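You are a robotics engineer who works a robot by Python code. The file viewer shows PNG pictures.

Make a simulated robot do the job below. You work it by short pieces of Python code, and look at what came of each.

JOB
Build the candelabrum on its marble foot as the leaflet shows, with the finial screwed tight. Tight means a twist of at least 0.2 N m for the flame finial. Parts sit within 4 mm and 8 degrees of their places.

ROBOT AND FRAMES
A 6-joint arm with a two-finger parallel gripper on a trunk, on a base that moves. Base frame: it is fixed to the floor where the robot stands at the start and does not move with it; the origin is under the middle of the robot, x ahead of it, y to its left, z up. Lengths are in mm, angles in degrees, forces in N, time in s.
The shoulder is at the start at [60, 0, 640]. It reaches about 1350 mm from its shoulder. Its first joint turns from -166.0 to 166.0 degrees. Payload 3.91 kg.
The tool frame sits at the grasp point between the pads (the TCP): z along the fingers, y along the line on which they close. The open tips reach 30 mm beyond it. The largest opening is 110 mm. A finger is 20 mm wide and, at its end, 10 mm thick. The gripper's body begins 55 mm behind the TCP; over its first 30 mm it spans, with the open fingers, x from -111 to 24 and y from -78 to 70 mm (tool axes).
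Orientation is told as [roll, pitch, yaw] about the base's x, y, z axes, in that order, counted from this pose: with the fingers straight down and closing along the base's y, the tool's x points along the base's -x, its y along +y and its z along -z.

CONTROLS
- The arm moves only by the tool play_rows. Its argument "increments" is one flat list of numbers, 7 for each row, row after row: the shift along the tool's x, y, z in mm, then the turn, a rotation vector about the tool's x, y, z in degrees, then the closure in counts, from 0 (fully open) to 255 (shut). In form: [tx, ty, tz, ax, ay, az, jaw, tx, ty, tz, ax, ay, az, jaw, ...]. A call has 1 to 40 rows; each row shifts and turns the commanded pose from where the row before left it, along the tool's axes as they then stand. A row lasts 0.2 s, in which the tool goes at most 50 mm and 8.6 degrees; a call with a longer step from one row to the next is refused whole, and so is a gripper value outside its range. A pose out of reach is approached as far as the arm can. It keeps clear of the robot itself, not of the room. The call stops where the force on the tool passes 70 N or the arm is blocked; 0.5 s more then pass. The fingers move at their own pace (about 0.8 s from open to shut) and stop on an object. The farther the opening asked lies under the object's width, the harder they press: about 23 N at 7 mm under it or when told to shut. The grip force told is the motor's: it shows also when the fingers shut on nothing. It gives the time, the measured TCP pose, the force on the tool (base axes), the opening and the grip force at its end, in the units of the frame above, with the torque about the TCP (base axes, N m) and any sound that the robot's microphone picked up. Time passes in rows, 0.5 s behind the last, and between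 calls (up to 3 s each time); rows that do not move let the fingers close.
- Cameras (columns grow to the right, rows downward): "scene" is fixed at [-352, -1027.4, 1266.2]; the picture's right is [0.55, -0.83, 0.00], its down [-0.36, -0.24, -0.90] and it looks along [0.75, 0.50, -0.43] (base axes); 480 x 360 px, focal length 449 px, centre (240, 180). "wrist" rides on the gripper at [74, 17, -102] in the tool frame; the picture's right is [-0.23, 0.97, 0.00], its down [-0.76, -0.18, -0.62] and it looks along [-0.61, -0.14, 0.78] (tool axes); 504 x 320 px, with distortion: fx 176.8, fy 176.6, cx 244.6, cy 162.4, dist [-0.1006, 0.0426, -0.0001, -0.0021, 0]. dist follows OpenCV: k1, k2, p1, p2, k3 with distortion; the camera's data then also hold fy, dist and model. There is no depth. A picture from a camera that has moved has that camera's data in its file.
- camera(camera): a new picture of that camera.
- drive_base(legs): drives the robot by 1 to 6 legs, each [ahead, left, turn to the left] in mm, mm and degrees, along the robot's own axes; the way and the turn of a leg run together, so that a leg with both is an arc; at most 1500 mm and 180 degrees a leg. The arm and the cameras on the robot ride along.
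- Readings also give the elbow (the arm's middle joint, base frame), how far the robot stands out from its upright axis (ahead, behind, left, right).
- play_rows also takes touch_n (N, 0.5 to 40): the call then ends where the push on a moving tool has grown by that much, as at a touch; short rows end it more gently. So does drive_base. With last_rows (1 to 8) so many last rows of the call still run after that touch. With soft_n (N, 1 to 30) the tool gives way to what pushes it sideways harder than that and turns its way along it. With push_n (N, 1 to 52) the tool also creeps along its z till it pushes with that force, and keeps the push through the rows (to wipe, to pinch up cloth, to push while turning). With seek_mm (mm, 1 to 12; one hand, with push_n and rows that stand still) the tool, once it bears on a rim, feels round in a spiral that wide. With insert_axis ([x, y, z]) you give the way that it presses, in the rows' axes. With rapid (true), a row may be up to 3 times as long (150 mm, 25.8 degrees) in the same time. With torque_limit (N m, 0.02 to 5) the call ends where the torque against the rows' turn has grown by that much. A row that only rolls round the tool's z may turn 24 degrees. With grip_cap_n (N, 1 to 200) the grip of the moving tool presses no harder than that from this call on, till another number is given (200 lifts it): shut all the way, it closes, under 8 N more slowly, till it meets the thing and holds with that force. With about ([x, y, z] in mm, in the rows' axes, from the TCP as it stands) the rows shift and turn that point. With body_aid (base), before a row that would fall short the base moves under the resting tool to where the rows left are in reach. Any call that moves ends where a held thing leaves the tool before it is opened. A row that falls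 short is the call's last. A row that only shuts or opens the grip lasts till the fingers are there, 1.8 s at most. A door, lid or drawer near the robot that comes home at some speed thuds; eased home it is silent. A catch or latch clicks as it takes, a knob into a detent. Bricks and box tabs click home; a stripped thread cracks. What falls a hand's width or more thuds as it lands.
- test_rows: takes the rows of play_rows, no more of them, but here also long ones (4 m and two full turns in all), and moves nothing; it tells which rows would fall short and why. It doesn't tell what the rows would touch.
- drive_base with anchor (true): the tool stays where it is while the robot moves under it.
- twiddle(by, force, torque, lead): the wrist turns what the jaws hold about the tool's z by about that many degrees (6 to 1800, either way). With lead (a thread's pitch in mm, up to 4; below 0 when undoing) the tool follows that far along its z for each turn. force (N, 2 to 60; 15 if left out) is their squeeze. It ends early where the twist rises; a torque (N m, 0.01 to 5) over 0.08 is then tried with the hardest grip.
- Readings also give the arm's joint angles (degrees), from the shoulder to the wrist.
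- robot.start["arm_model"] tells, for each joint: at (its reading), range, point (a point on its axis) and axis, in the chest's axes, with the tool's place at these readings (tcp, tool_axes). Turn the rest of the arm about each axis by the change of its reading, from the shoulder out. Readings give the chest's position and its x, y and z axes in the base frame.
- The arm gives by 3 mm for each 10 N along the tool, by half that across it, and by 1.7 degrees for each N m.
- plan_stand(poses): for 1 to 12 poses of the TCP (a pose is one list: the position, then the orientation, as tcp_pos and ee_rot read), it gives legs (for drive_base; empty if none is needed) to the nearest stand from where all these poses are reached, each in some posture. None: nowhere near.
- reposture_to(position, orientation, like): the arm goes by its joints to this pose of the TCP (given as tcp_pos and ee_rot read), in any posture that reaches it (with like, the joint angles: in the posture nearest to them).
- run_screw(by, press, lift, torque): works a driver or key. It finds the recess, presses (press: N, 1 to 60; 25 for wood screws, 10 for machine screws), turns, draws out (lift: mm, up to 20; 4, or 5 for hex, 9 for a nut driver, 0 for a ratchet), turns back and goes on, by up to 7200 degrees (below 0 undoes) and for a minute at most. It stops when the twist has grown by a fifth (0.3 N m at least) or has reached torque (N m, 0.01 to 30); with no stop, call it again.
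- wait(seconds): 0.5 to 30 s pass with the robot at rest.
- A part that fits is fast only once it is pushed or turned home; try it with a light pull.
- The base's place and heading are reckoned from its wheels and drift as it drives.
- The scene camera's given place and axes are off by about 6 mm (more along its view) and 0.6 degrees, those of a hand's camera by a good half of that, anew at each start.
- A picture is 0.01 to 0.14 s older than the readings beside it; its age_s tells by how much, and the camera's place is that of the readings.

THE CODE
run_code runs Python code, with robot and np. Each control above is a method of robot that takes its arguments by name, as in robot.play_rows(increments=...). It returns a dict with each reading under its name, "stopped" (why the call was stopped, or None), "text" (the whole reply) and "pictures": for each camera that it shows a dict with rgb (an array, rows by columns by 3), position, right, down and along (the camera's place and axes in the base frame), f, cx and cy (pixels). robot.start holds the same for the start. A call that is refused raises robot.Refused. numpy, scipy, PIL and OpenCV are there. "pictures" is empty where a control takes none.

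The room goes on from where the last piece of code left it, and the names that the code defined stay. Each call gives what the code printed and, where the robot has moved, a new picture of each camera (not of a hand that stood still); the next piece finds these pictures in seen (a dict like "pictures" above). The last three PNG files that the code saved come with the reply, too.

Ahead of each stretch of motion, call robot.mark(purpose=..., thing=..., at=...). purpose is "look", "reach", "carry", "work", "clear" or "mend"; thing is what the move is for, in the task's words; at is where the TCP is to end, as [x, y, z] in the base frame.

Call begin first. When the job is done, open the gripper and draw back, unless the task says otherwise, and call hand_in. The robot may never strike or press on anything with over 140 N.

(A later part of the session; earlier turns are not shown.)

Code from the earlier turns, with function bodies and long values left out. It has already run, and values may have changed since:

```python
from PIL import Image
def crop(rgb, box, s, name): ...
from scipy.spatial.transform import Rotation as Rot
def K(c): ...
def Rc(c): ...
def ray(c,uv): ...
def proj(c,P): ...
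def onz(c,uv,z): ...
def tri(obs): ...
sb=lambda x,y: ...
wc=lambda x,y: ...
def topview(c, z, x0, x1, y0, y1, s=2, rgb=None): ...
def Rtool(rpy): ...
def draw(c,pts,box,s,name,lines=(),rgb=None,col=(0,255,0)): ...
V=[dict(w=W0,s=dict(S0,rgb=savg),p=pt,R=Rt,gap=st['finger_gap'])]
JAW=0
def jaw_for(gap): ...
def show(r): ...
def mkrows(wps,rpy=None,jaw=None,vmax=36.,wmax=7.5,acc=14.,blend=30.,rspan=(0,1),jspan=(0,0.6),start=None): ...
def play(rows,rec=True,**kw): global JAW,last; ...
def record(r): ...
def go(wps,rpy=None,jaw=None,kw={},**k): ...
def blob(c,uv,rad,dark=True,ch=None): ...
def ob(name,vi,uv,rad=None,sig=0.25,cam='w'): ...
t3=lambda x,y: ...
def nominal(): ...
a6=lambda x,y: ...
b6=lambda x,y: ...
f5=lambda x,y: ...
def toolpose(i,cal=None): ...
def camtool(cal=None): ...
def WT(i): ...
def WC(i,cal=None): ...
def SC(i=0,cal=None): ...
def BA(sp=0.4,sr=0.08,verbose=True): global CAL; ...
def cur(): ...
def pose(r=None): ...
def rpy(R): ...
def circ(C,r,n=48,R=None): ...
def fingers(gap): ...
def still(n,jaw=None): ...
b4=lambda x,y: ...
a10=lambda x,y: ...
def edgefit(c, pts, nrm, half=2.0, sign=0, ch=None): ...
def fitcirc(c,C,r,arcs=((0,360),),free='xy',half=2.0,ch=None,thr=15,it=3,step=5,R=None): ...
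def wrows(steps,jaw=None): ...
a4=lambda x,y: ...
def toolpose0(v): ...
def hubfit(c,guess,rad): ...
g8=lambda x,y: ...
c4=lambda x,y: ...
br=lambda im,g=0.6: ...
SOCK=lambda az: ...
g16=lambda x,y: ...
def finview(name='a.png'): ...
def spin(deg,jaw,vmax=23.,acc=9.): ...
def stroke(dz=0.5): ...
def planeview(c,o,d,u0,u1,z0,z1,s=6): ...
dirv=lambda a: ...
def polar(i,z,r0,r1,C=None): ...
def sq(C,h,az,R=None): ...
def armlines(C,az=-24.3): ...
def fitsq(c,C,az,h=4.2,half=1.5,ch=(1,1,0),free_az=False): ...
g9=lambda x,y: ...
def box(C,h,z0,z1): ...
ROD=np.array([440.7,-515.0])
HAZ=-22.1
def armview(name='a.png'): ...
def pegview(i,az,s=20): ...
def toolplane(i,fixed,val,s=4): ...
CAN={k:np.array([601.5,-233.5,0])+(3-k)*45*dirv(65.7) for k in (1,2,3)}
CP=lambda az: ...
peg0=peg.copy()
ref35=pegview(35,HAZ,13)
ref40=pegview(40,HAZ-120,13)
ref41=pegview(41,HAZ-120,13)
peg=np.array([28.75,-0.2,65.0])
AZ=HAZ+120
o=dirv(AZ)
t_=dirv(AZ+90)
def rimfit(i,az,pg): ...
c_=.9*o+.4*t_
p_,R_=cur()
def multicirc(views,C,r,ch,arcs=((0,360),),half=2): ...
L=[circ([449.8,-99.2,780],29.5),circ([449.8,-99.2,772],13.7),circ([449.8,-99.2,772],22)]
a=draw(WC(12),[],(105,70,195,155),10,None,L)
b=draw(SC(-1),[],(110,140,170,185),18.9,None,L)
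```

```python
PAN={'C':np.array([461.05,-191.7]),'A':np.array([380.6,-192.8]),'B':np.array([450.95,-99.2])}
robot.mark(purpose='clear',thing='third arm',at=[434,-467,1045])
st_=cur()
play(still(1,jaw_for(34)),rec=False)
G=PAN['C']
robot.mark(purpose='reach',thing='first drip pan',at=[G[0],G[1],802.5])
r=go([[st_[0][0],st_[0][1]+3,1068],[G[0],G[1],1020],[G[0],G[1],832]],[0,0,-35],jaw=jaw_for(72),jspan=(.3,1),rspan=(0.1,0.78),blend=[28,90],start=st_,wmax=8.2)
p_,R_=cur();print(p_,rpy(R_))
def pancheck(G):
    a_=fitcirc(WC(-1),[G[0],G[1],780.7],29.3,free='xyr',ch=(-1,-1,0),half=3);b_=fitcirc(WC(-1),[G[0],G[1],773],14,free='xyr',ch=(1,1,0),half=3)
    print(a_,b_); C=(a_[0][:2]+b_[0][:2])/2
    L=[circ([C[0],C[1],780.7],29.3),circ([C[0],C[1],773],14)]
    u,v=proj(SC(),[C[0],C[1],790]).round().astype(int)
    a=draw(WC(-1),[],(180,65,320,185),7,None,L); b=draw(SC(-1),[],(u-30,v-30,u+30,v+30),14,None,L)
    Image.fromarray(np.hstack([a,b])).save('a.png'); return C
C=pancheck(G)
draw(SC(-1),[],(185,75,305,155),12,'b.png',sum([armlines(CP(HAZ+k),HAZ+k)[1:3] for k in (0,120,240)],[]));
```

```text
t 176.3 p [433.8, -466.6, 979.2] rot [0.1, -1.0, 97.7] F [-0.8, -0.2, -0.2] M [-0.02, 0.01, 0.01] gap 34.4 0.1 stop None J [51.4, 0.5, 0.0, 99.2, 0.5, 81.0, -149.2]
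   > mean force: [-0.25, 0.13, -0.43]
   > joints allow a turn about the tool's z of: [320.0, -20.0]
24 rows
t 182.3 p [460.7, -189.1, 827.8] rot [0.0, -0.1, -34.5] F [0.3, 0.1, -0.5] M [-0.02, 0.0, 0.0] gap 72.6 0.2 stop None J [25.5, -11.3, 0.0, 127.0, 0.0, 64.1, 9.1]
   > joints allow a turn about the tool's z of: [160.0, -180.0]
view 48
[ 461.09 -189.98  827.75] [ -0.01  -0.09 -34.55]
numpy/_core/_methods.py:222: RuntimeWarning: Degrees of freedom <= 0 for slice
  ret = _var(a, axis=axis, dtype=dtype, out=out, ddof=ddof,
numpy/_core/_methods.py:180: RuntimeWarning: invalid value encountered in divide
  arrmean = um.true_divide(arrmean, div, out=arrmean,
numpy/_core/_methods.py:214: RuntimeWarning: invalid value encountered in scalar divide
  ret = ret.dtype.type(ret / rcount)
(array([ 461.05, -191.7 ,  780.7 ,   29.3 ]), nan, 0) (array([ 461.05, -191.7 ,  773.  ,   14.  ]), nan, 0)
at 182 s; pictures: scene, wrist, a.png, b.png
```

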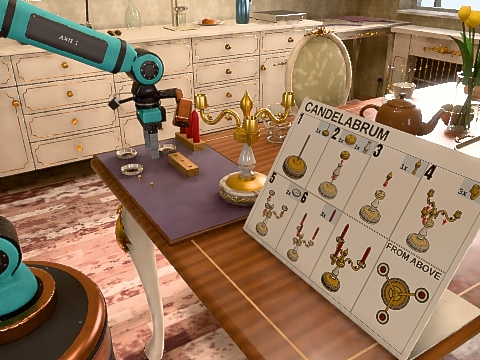

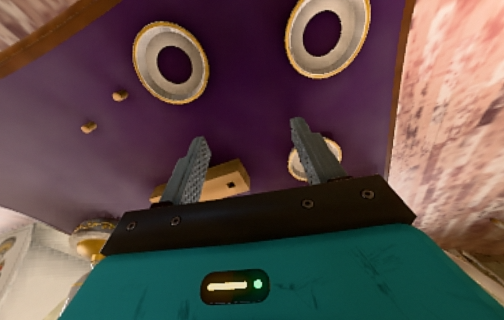

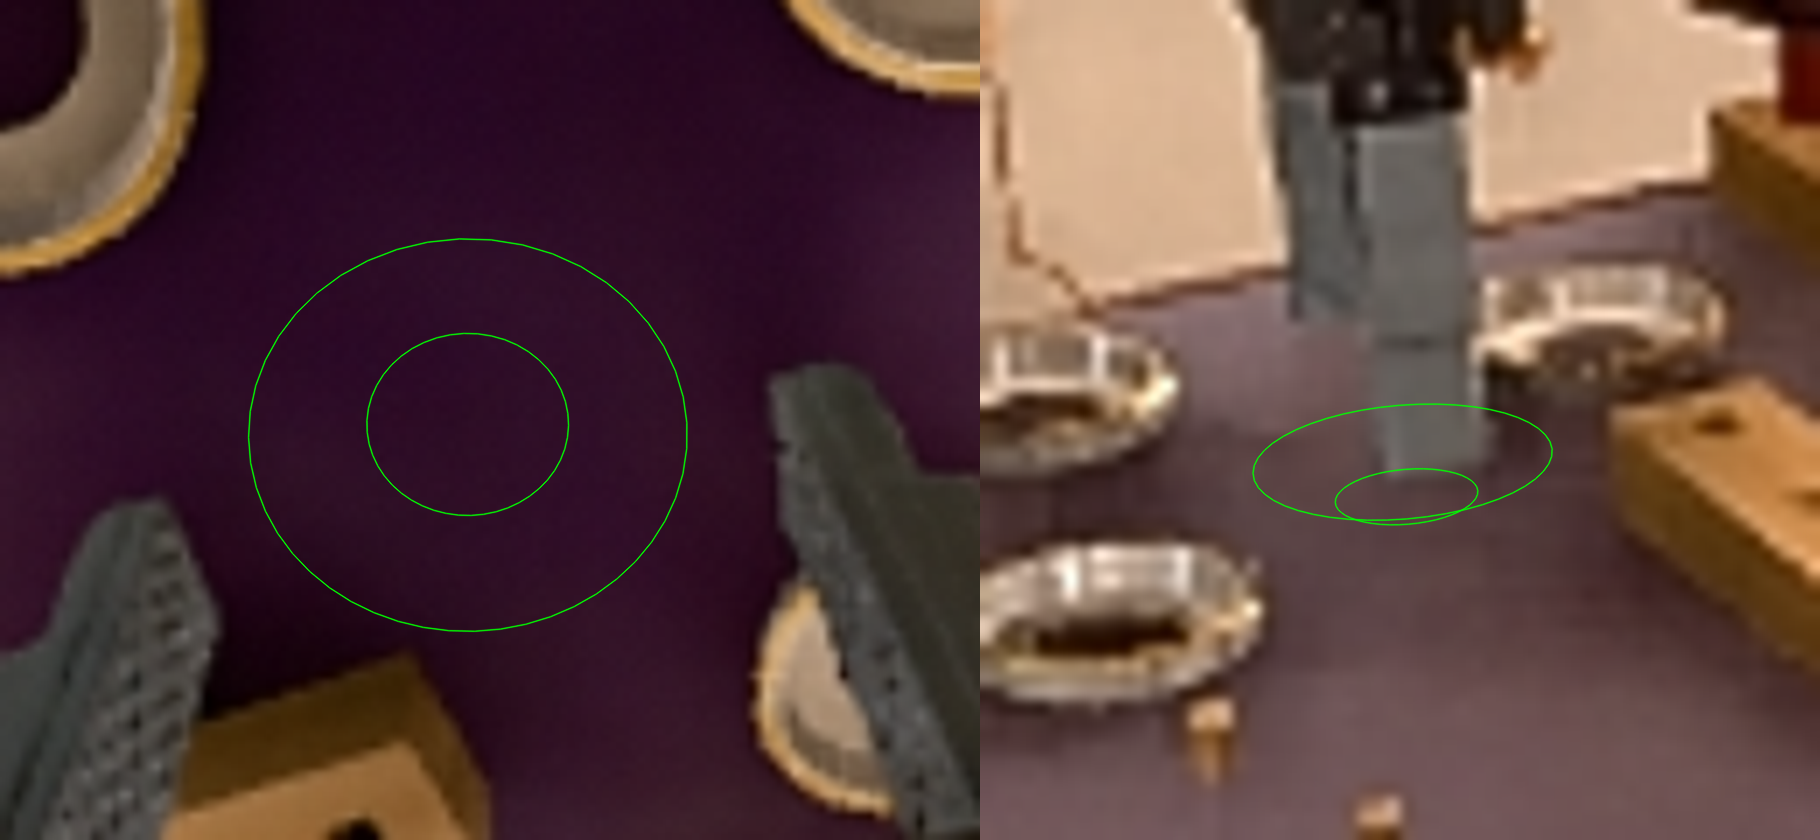

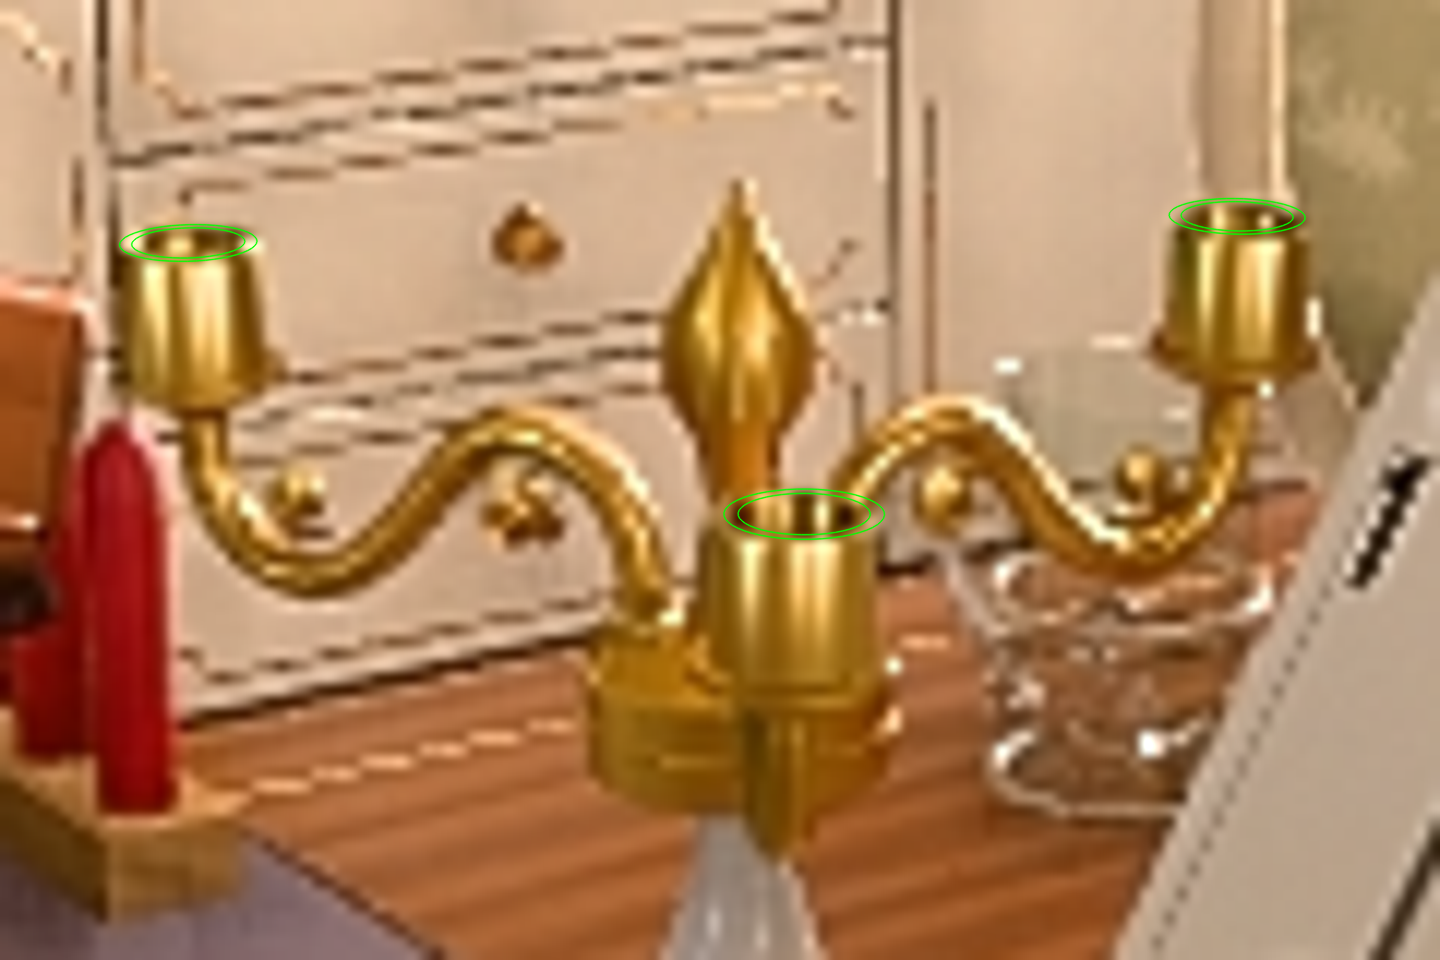

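```python
print(r['text'])
JAW_=JAW
rows=mkrows([[st_[0][0],st_[0][1]+3,1068],[G[0],G[1],1020],[G[0],G[1],832]],[0,0,-35],jaw=jaw_for(72),jspan=(.3,1),rspan=(0.1,0.78),blend=[28,90],start=st_,wmax=8.2)
pp,RR=st_
for row in rows:
    pp=pp+RR@np.array(row[:3]);RR=RR@Rot.from_rotvec(row[3:6],degrees=True).as_matrix(); print(pp,rpy(RR))
rr=robot.wait(seconds=0.5); last=rr; show(rr); record(rr)
Image.fromarray(np.vstack([np.hstack([draw(SC(i),[],(105,125,215,195),8,None) for i in ii]) for ii in ((46,47),(48,49))])).save('a.png')
crop(V[-1]['w']['rgb'],(60,0,460,220),4,'b.png')
```

```text
time_s: 182.3
tcp_pos: [460.7, -189.1, 827.8]
ee_rot: [0.0, -0.1, -34.5]
contact_force: [0.3, 0.1, -0.5]
moment: [-0.02, 0.0, 0.0]
finger_gap: 72.6
finger_force: 0.2
joint angles: [25.5, -11.3, 0.0, 127.0, 0.0, 64.1, 9.1]
elbow: [-3.2, 29.8, 1230.2]
joints allow a turn about the tool's z of: [160.0, -180.0]
robot x, y, heading: [1.3, -0.2, 0.0]
stands out: [560.0, 305.0, 305.0, 313.0]
chest position: [60.1, 0.1, 638.7]
chest axes: [[1.0, 0.0, -0.0019], [0.0, 1.0, 0.0005], [0.0019, -0.0005, 1.0]]
[ 433.44 -466.85  986.19] [ 0.07 -1.02 97.67]
[ 433.44 -466.13 1007.66] [ 0.07 -1.02 97.67]
[ 433.44 -464.9  1042.17] [ 0.07 -1.   95.07]
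[ 434.99 -448.83 1063.47] [ 0.06 -0.94 87.2 ]
[ 437.33 -425.69 1061.23] [ 0.06 -0.88 79.34]
[ 439.39 -405.42 1057.66] [ 0.06 -0.82 71.47]
[ 441.28 -386.76 1054.37] [ 0.05 -0.76 63.61]
[ 443.06 -369.14 1051.26] [ 0.05 -0.7  55.74]
[ 444.78 -352.18 1048.28] [ 0.04 -0.64 47.88]
[ 446.46 -335.62 1045.36] [ 0.04 -0.58 40.01]
[ 448.12 -319.27 1042.48] [ 0.03 -0.52 32.15]
[ 449.77 -302.94 1039.6 ] [ 0.03 -0.45 24.28]
[ 451.45 -286.44 1036.69] [ 0.03 -0.39 16.42]
[ 453.15 -269.66 1033.35] [ 0.02 -0.33  8.55]
[ 454.86 -252.74 1028.09] [ 0.02 -0.27  0.68]
[ 456.57 -235.89 1020.05] [ 0.01 -0.21 -7.18]
[ 458.2  -219.83 1007.84] [  0.01  -0.15 -15.05]
[ 459.61 -205.91  989.98] [  0.01  -0.09 -22.91]
[ 460.65 -195.62  964.53] [  0.    -0.03 -30.78]
[ 461.05 -191.72  930.61] [  0.   0. -35.]
[ 461.05 -191.7   896.08] [  0.   0. -35.]
[ 461.05 -191.7   861.54] [  0.   0. -35.]
[ 461.05 -191.7   840.06] [  0.   0. -35.]
[ 461.05 -191.7   832.  ] [  0.   0. -35.]
t 182.8 p [460.7, -189.2, 827.8] rot [0.0, -0.1, -34.5] F [-1.2, 0.2, 0.3] M [-0.02, 0.02, 0.0] gap 72.6 0.0 stop None J [25.5, -11.3, 0.0, 127.0, 0.0, 64.1, 9.0]
   > mean force: [0.03, -0.04, -0.1]
view 49
at 183 s; pictures: scene, wrist, a.png, b.png
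```

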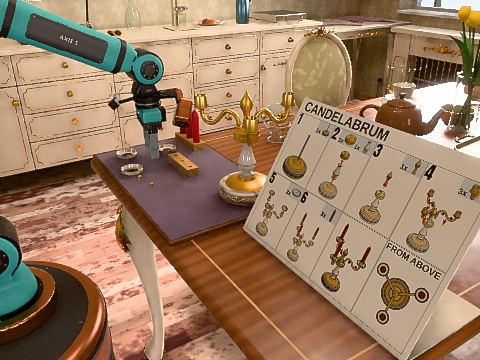

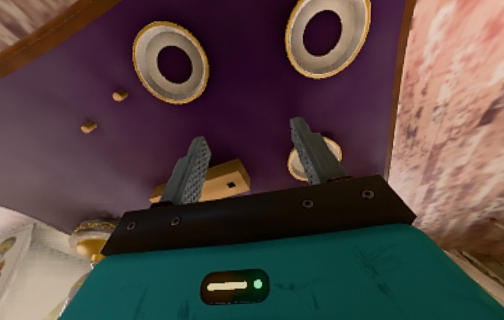

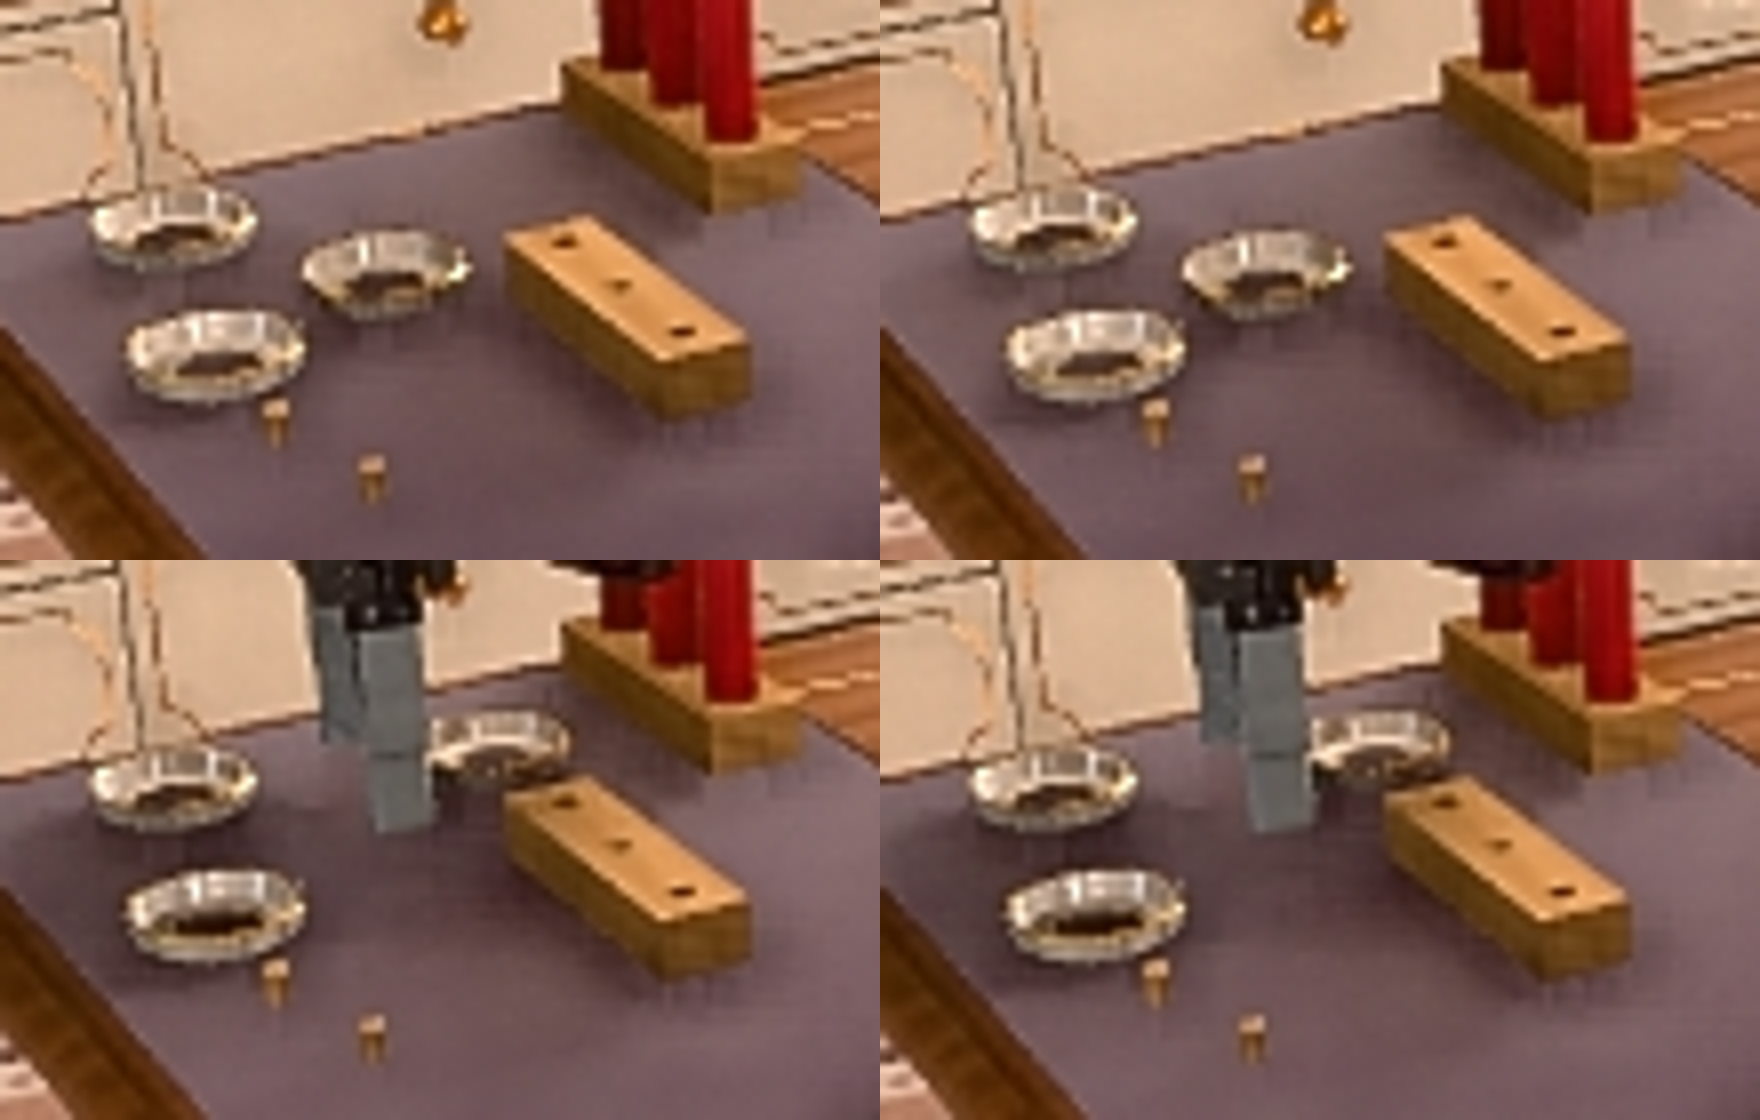

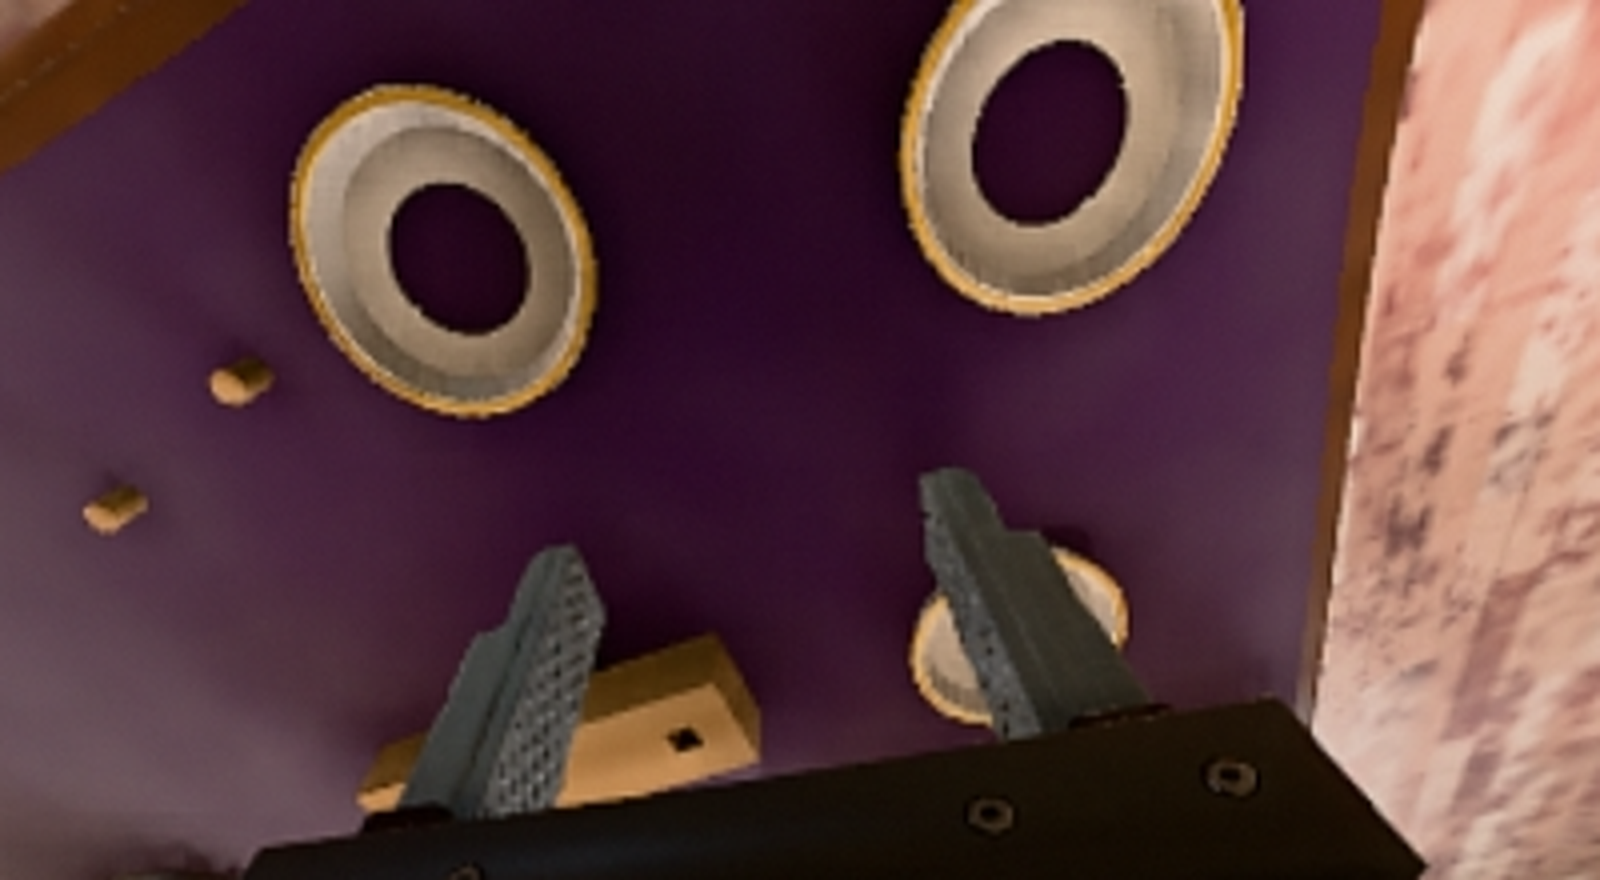

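```python
C0=onz(WC(-1),(60+1020/4,635/4),780.7);print(C0,onz(SC(),(105+497/8,125+(742-560)/8),780.7))
for n in 'AB': print(n,fitcirc(WC(-1),np.r_[PAN[n],780.7],29.3,free='xyr',ch=(-1,-1,0),half=3),fitcirc(WC(-1),np.r_[PAN[n],773],14,free='xyr',ch=(1,1,0),half=3))
x=fitcirc(WC(-1),C0,29.3,((50,140),(235,330)),'xy',ch=(-1,-1,0),half=3);print(x)
PAN['C']=x[0][:2]
draw(WC(-1),[],(270,120,360,200),10,'a.png',[circ(x[0][:3],29.3)])
BOX=[((-24,24),(-70,70),(-100,-53)),((-124,-42),(-82,12),(-150,-43)),((60,100),(-5,38),(-135,-88))]
OBS=[(CAN[k][:2],10,900) for k in CAN]
def clearance(rows,start=None,gap=72,obsl=None):
    pp,RR=start or pose(); out=[]
    for row in rows:
        pp=pp+RR@np.array(row[:3]);RR=RR@Rot.from_rotvec(row[3:6],degrees=True).as_matrix(); m=1e9
        for xy,rad,top in (obsl or OBS):
            Q=(np.array([[xy[0],xy[1],z] for z in np.arange(top-rad,770,-5)])-pp)@RR
            for b in BOX+[((-10,10),(gap/2,gap/2+15),(-55,30)),((-10,10),(-gap/2-15,-gap/2),(-55,30))]:
                b=np.array(b); m=min(m,np.linalg.norm(np.maximum(0,np.maximum(b[:,0]-Q,Q-b[:,1])),axis=1).min()-rad)
        out.append(round(m))
    return out
G=PAN['C']
for yw in (-62,-66,-70,-74,-78):
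    print(yw,clearance(mkrows([[G[0],G[1],830],[G[0],G[1],802]],[0,0,yw],rspan=(0,.6),blend=5)))
```

```text
[ 537.77 -166.96  780.7 ] [ 538.96 -173.14  780.7 ]
A (array([ 381.17, -191.36,  780.7 ,   28.98]), 0.28, 72) (array([ 381.29, -191.12,  773.  ,   14.15]), 0.17, 72)
B (array([450.63, -98.2 , 780.7 ,  29.  ]), 0.4, 56) (array([450.48, -98.43, 773.  ,  14.17]), 0.19, 72)
(array([ 541.14, -169.55,  780.7 ,   29.3 ]), 0.59, 35)
-62 [23, 22, 24, 25, 23, 2, 1, 1]
-66 [24, 24, 28, 30, 29, 10, 7, 7]
-70 [24, 25, 29, 33, 35, 28, 14, 13, 13]
-74 [25, 26, 32, 37, 40, 26, 10, 10, 10]
-78 [25, 26, 33, 38, 43, 34, 22, 5, 5, 5]
at 183 s; pictures: a.png
```

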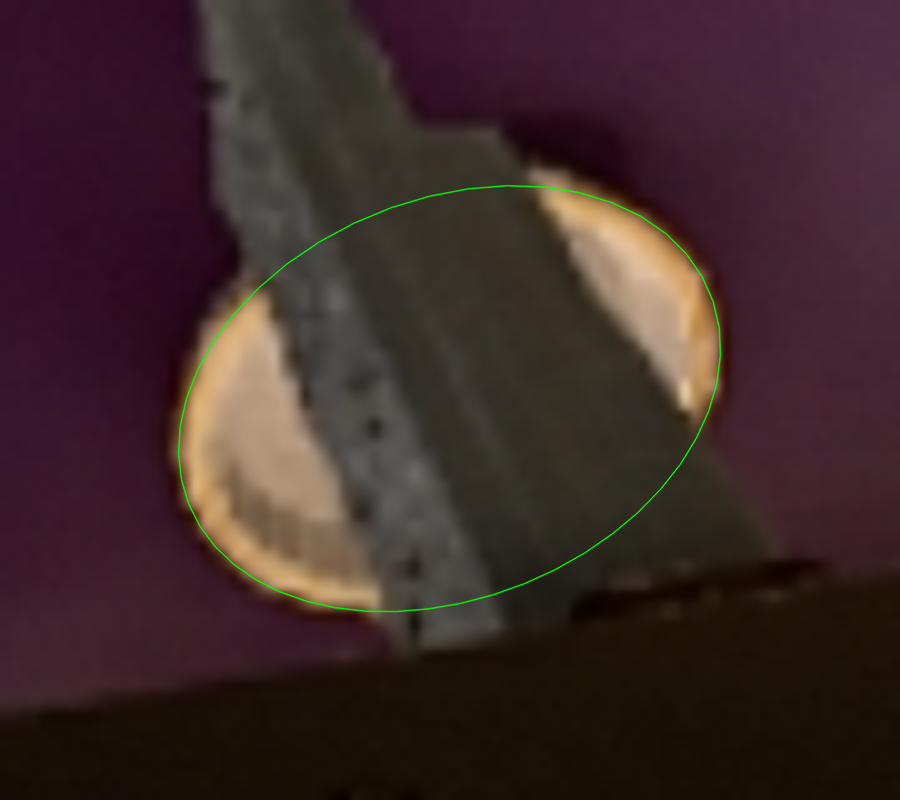

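```python
G=np.array([539.8,-169.0])
robot.mark(purpose='reach',thing='first drip pan, at its new place',at=[G[0],G[1],802.5])
r=go([[505,-180,838],[G[0],G[1],830]],[0,0,-70],rspan=(0,.75),vmax=24,acc=8)
p_,R_=cur();print(p_,rpy(R_))
C=pancheck(G)
```

```text
9 rows
t 185.0 p [540.8, -170.0, 831.4] rot [-0.1, 0.1, -70.0] F [0.3, -0.2, 0.5] M [-0.01, 0.01, -0.02] gap 72.6 0.0 stop None J [19.6, -5.0, 0.0, 120.8, 0.1, 64.1, 50.3]
   > joints allow a turn about the tool's z of: [120.0, -220.0]
view 50
[ 540.3  -169.99  830.87] [ -0.07   0.12 -70.04]
(array([ 541.41, -170.26,  780.7 ,   29.18]), 0.71, 71) (array([ 541.08, -169.96,  773.  ,   14.18]), 0.19, 72)
at 185 s; pictures: scene, wrist, a.png
```

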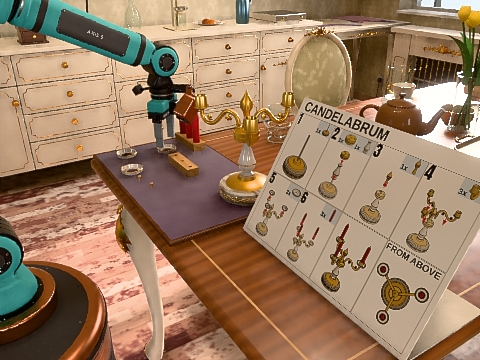

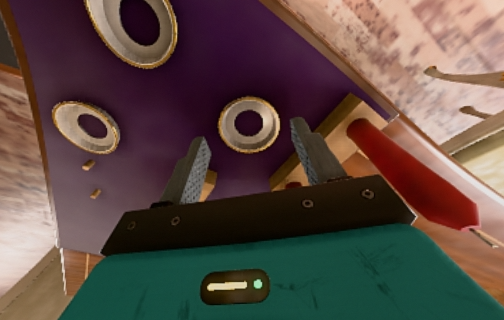

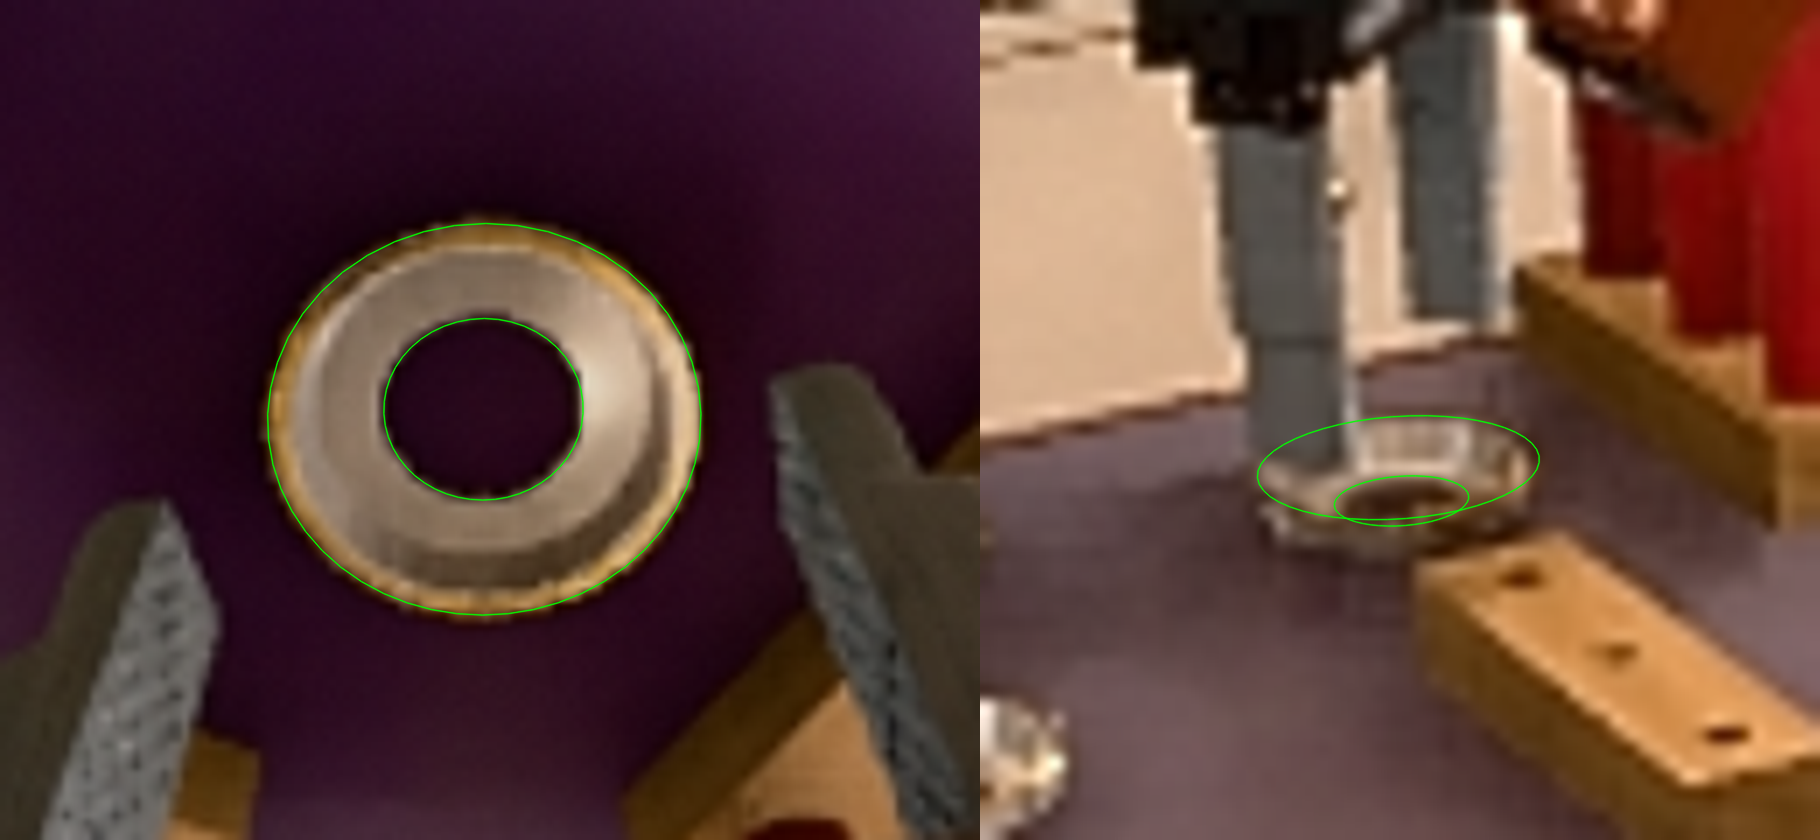

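```python
rows=mkrows([[C[0],C[1],802.8]],[0,0.05,-70],vmax=10,acc=4)+still(1)+still(1,255)
r=play(rows,grip_cap_n=14)
p_,R_=cur();print(p_,rpy(R_))
def paninhand(i,zr,save=True):
    a_=fitcirc(WT(i),[0,0,zr],29.3,((-50,55),(125,235)),'xyr',ch=(-1,-1,0),half=3);b_=fitcirc(WT(i),[0,0,zr+7.7],14.1,free='xyr',half=3)
    print('in hand',a_,b_)
    if save:
        u,v=proj(SC(),toolpose(i)[0]-[0,0,15]).round().astype(int)
        a=draw(WT(i),[],(180,75,320,195),7,None,[circ(a_[0][:3],29.3),circ(b_[0][:3],14.1)]); b=draw(SC(i),[],(u-30,v-30,u+30,v+30),14,None)
        Image.fromarray(np.hstack([a,b])).save('a.png')
    return b_[0][:3]
zr=p_[2]-780.7; ph=paninhand(-1,zr)
```

```text
t 187.5 p [540.6, -169.8, 802.4] rot [-0.1, 0.0, -69.9] F [0.2, 0.8, 0.4] M [0.0, 0.04, 0.02] gap 56.8 13.6 stop None J [19.6, -3.8, 0.0, 122.8, 0.0, 60.8, 50.4]
   > mean force: [-0.24, 0.11, 0.12]
   > joints allow a turn about the tool's z of: [120.0, -220.0]
view 51
[ 540.91 -170.19  802.06] [ -0.04  -0.04 -69.92]
in hand (array([ 0.84,  0.39, 21.36, 29.03]), 0.64, 41) (array([ 0.81, -0.02, 29.06, 14.13]), 0.22, 72)
at 188 s; pictures: scene, wrist, a.png
```

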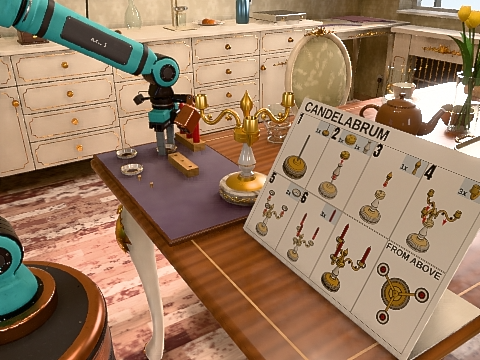

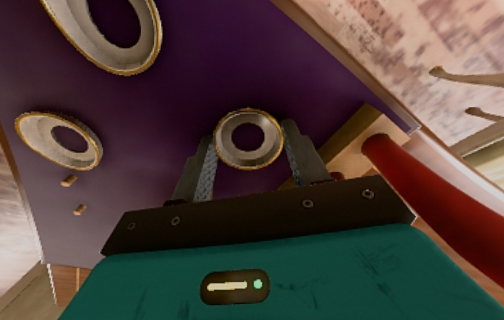

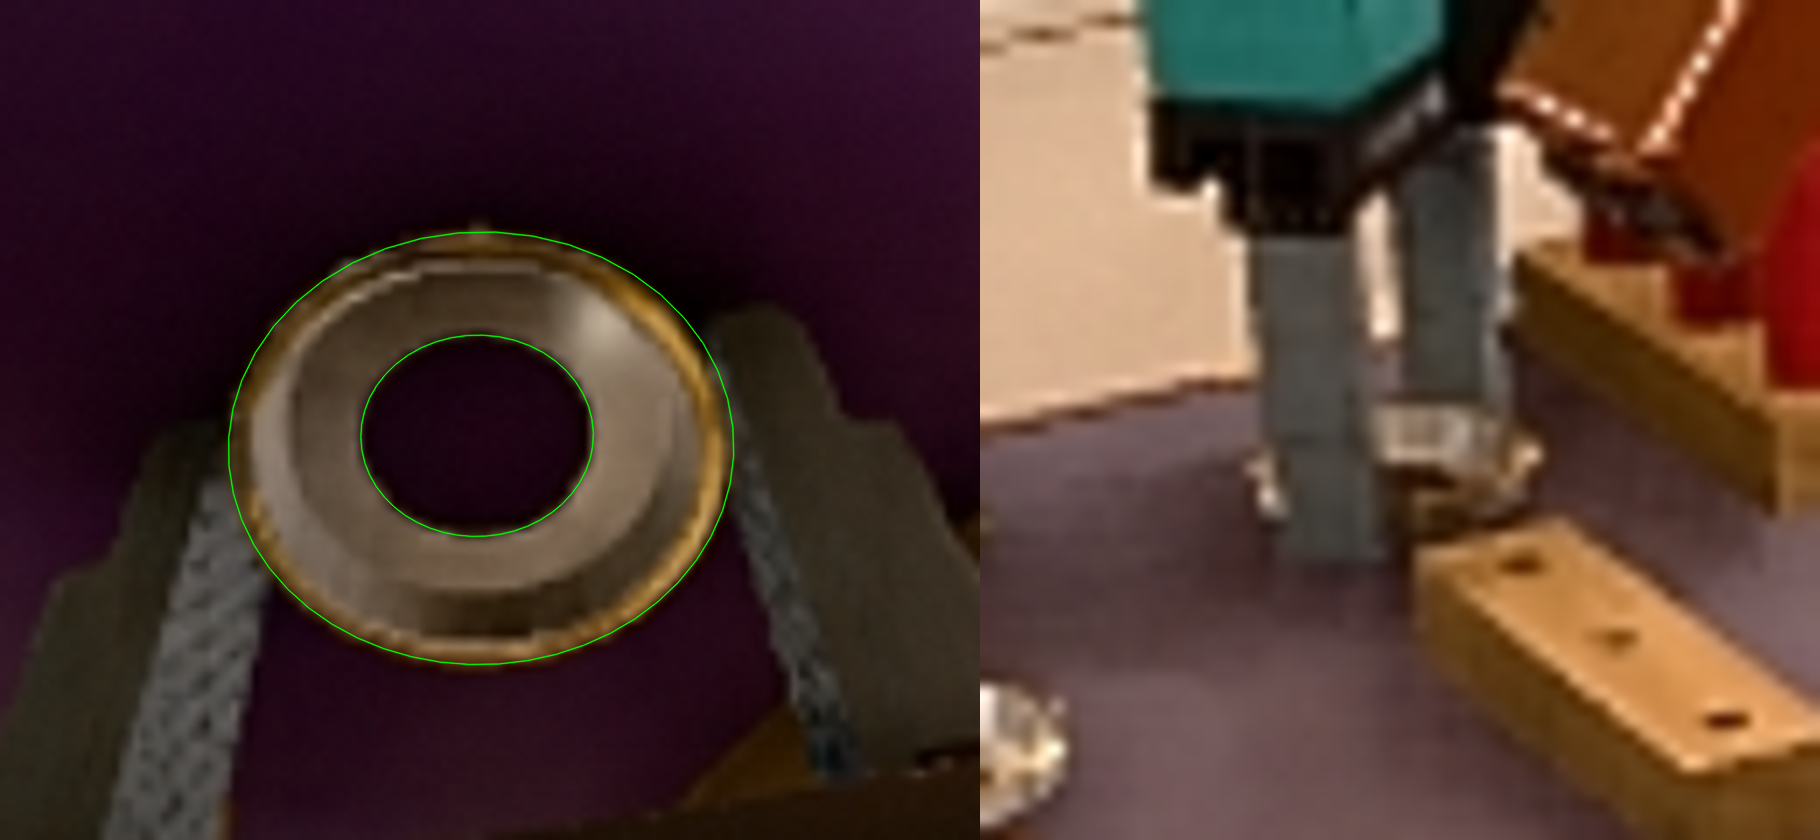

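```python
OBS=[(CAN[k][:2],10,900) for k in CAN]+[(ROD,14,1023),(np.array([452,-647]),6,1025),(np.array([440,-675]),6,1025),(np.array([425,-710]),6,1025)]
CU={k:CP(HAZ+k) for k in (0,120,240)}
cup=CU[0]; pb=np.r_[ph[:2],ph[2]+3]
Rg=Rtool([0,0,-57]); tgt=cup+[0,0,6]-Rg@pb
robot.mark(purpose='carry',thing='first drip pan onto its cup',at=list(tgt-[0,0,32]))
p_=cur()[0]
rows=mkrows([[p_[0],p_[1],985],[tgt[0],-440,1058],[tgt[0],tgt[1],1058],tgt],Rg,blend=[55,60,18],rspan=(0.25,0.85),acc=9)
print(clearance(rows,gap=58))
r=play(rows)
def cupcheck(cup,zr):
    global ph
    p_,R_=cur();ph=paninhand(-1,zr,False); q=p_+R_@np.r_[ph[:2],ph[2]+3]; print(p_,rpy(R_),'pan',q,'cup',cup)
    L=[circ(cup,13),circ(cup,10.7),circ(ph,14.1)@R_.T+p_]
    u,v=proj(SC(),cup).round().astype(int)
    a=draw(WC(-1),[],(215,100,280,165),14,None,L); b=draw(SC(-1),[],(u-22,v-22,u+23,v+23),20.23,None,L[:1]+[circ([ph[0],ph[1],zr],29.3)@R_.T+p_])
    Image.fromarray(np.hstack([a[:910],b[:910]])).save('a.png')
    draw(WC(-1),[],(195,70,300,175),9,'b.png')
    return q
q=cupcheck(cup,zr)
```

```text
[13, 13, 13, 25, 34, 39, 55, 72, 75, 86, 103, 99, 95, 91, 75, 59, 55, 63, 74, 75, 72]
t 192.7 p [547.9, -560.7, 1035.5] rot [0.2, 0.0, -57.2] F [-0.3, -1.3, -0.5] M [-0.01, 0.01, 0.01] gap 56.8 13.1 stop None J [49.1, 14.2, 0.0, 76.4, 0.1, 89.1, 8.2]
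   > joints allow a turn about the tool's z of: [160.0, -180.0]
view 52
in hand (array([-0.32,  0.86, 21.36, 27.32]), 0.55, 43) (array([ 0.4 , -0.31, 29.06, 13.95]), 0.87, 69)
[ 547.73 -560.41 1036.14] [  0.15  -0.04 -57.25] pan [ 547.34 -560.21 1004.07] cup [ 548.18 -558.64  997.3 ]
at 193 s; pictures: scene, wrist, a.png, b.png
```

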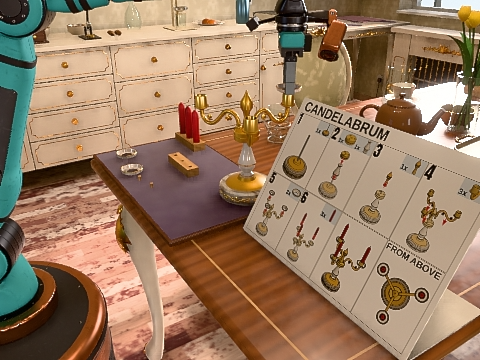

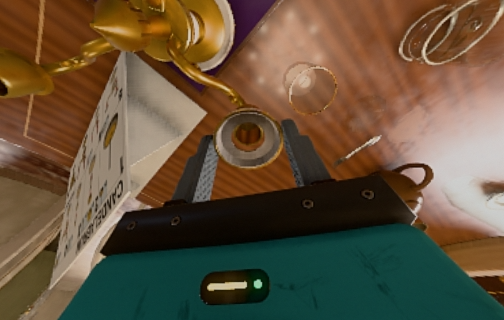

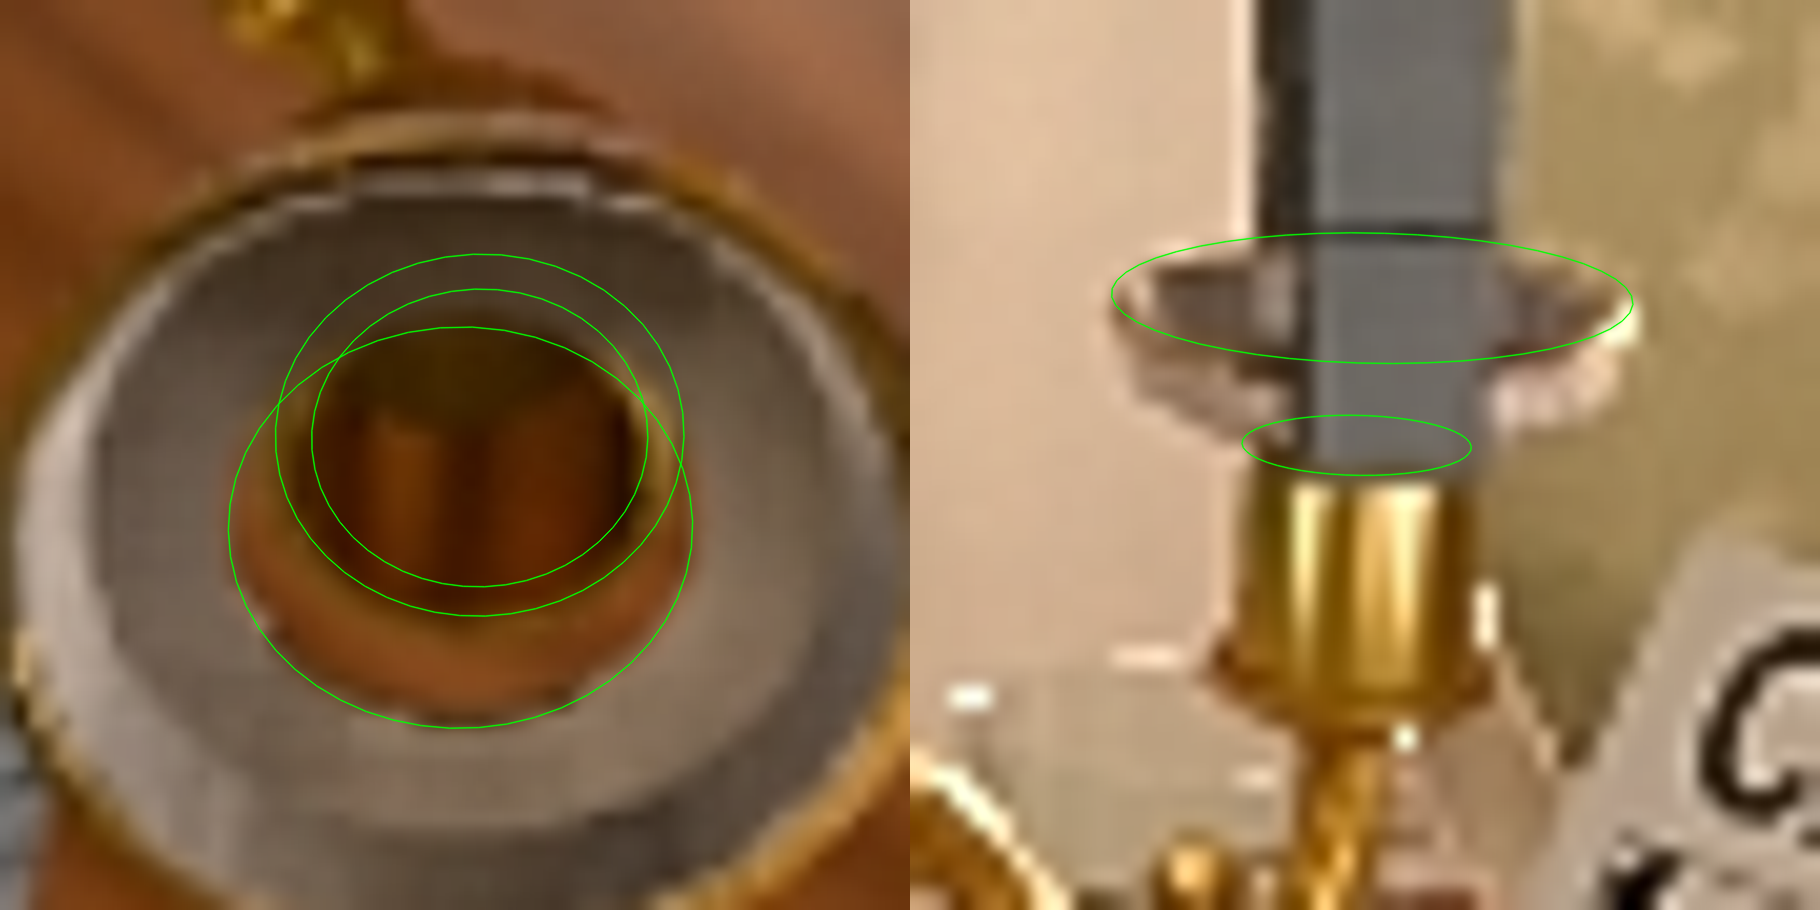

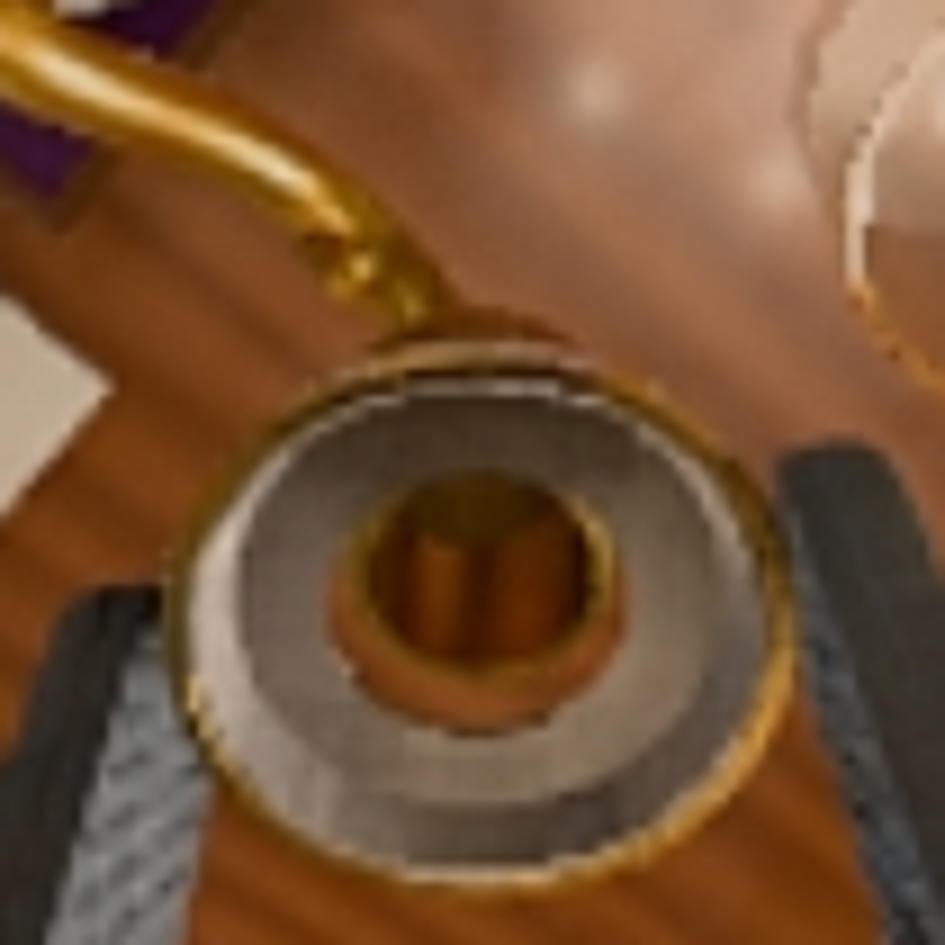

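```python
def cupfit(i,cup):
    yw=rpy(toolpose(i)[1])[2]-13
    a_=fitcirc(WC(i),cup+1.0*dirv(yw),10.7,((yw-105,yw+105),),'xy',ch=(0,1,0),half=2,thr=4)
    b_=fitcirc(WC(i),a_[0][:3],13,((yw-85,yw+85),),'xy',ch=(1,-1,1),half=2,thr=4)
    print('cup in',a_,'out',b_); return a_[0][:3],b_[0][:3]
a_,b_=cupfit(-1,cup)
h_=fitcirc(WT(-1),[.8,0,zr+7.7],14.1,free='xyr',half=2,ch=(-.3,0,1),thr=6);print(h_)
p_,R_=cur()
Image.fromarray(np.hstack([draw(WT(51),[],(210,100,285,175),12,None,[circ([.8,0,zr],29.3),circ([.8,0,zr+7.7],14.1)],rgb=br(V[51]['w']['rgb'],.7)),draw(WT(-1),[],(210,100,285,175),12,None,[circ([.8,0,zr],29.3),circ([.8,0,zr+7.7],14.1),(circ(a_,10.7)-p_)@R_,(circ(b_,13)-p_)@R_],rgb=br(V[-1]['w']['rgb'],.7))])).save('a.png')
```

```text
cup in (array([ 548.55, -561.72,  997.3 ,   10.7 ]), 0.46, 42) out (array([ 548.02, -560.12,  997.3 ,   13.  ]), 0.45, 34)
(array([ 0.68, -0.18, 29.06, 14.07]), 0.44, 72)
at 193 s; pictures: a.png
```

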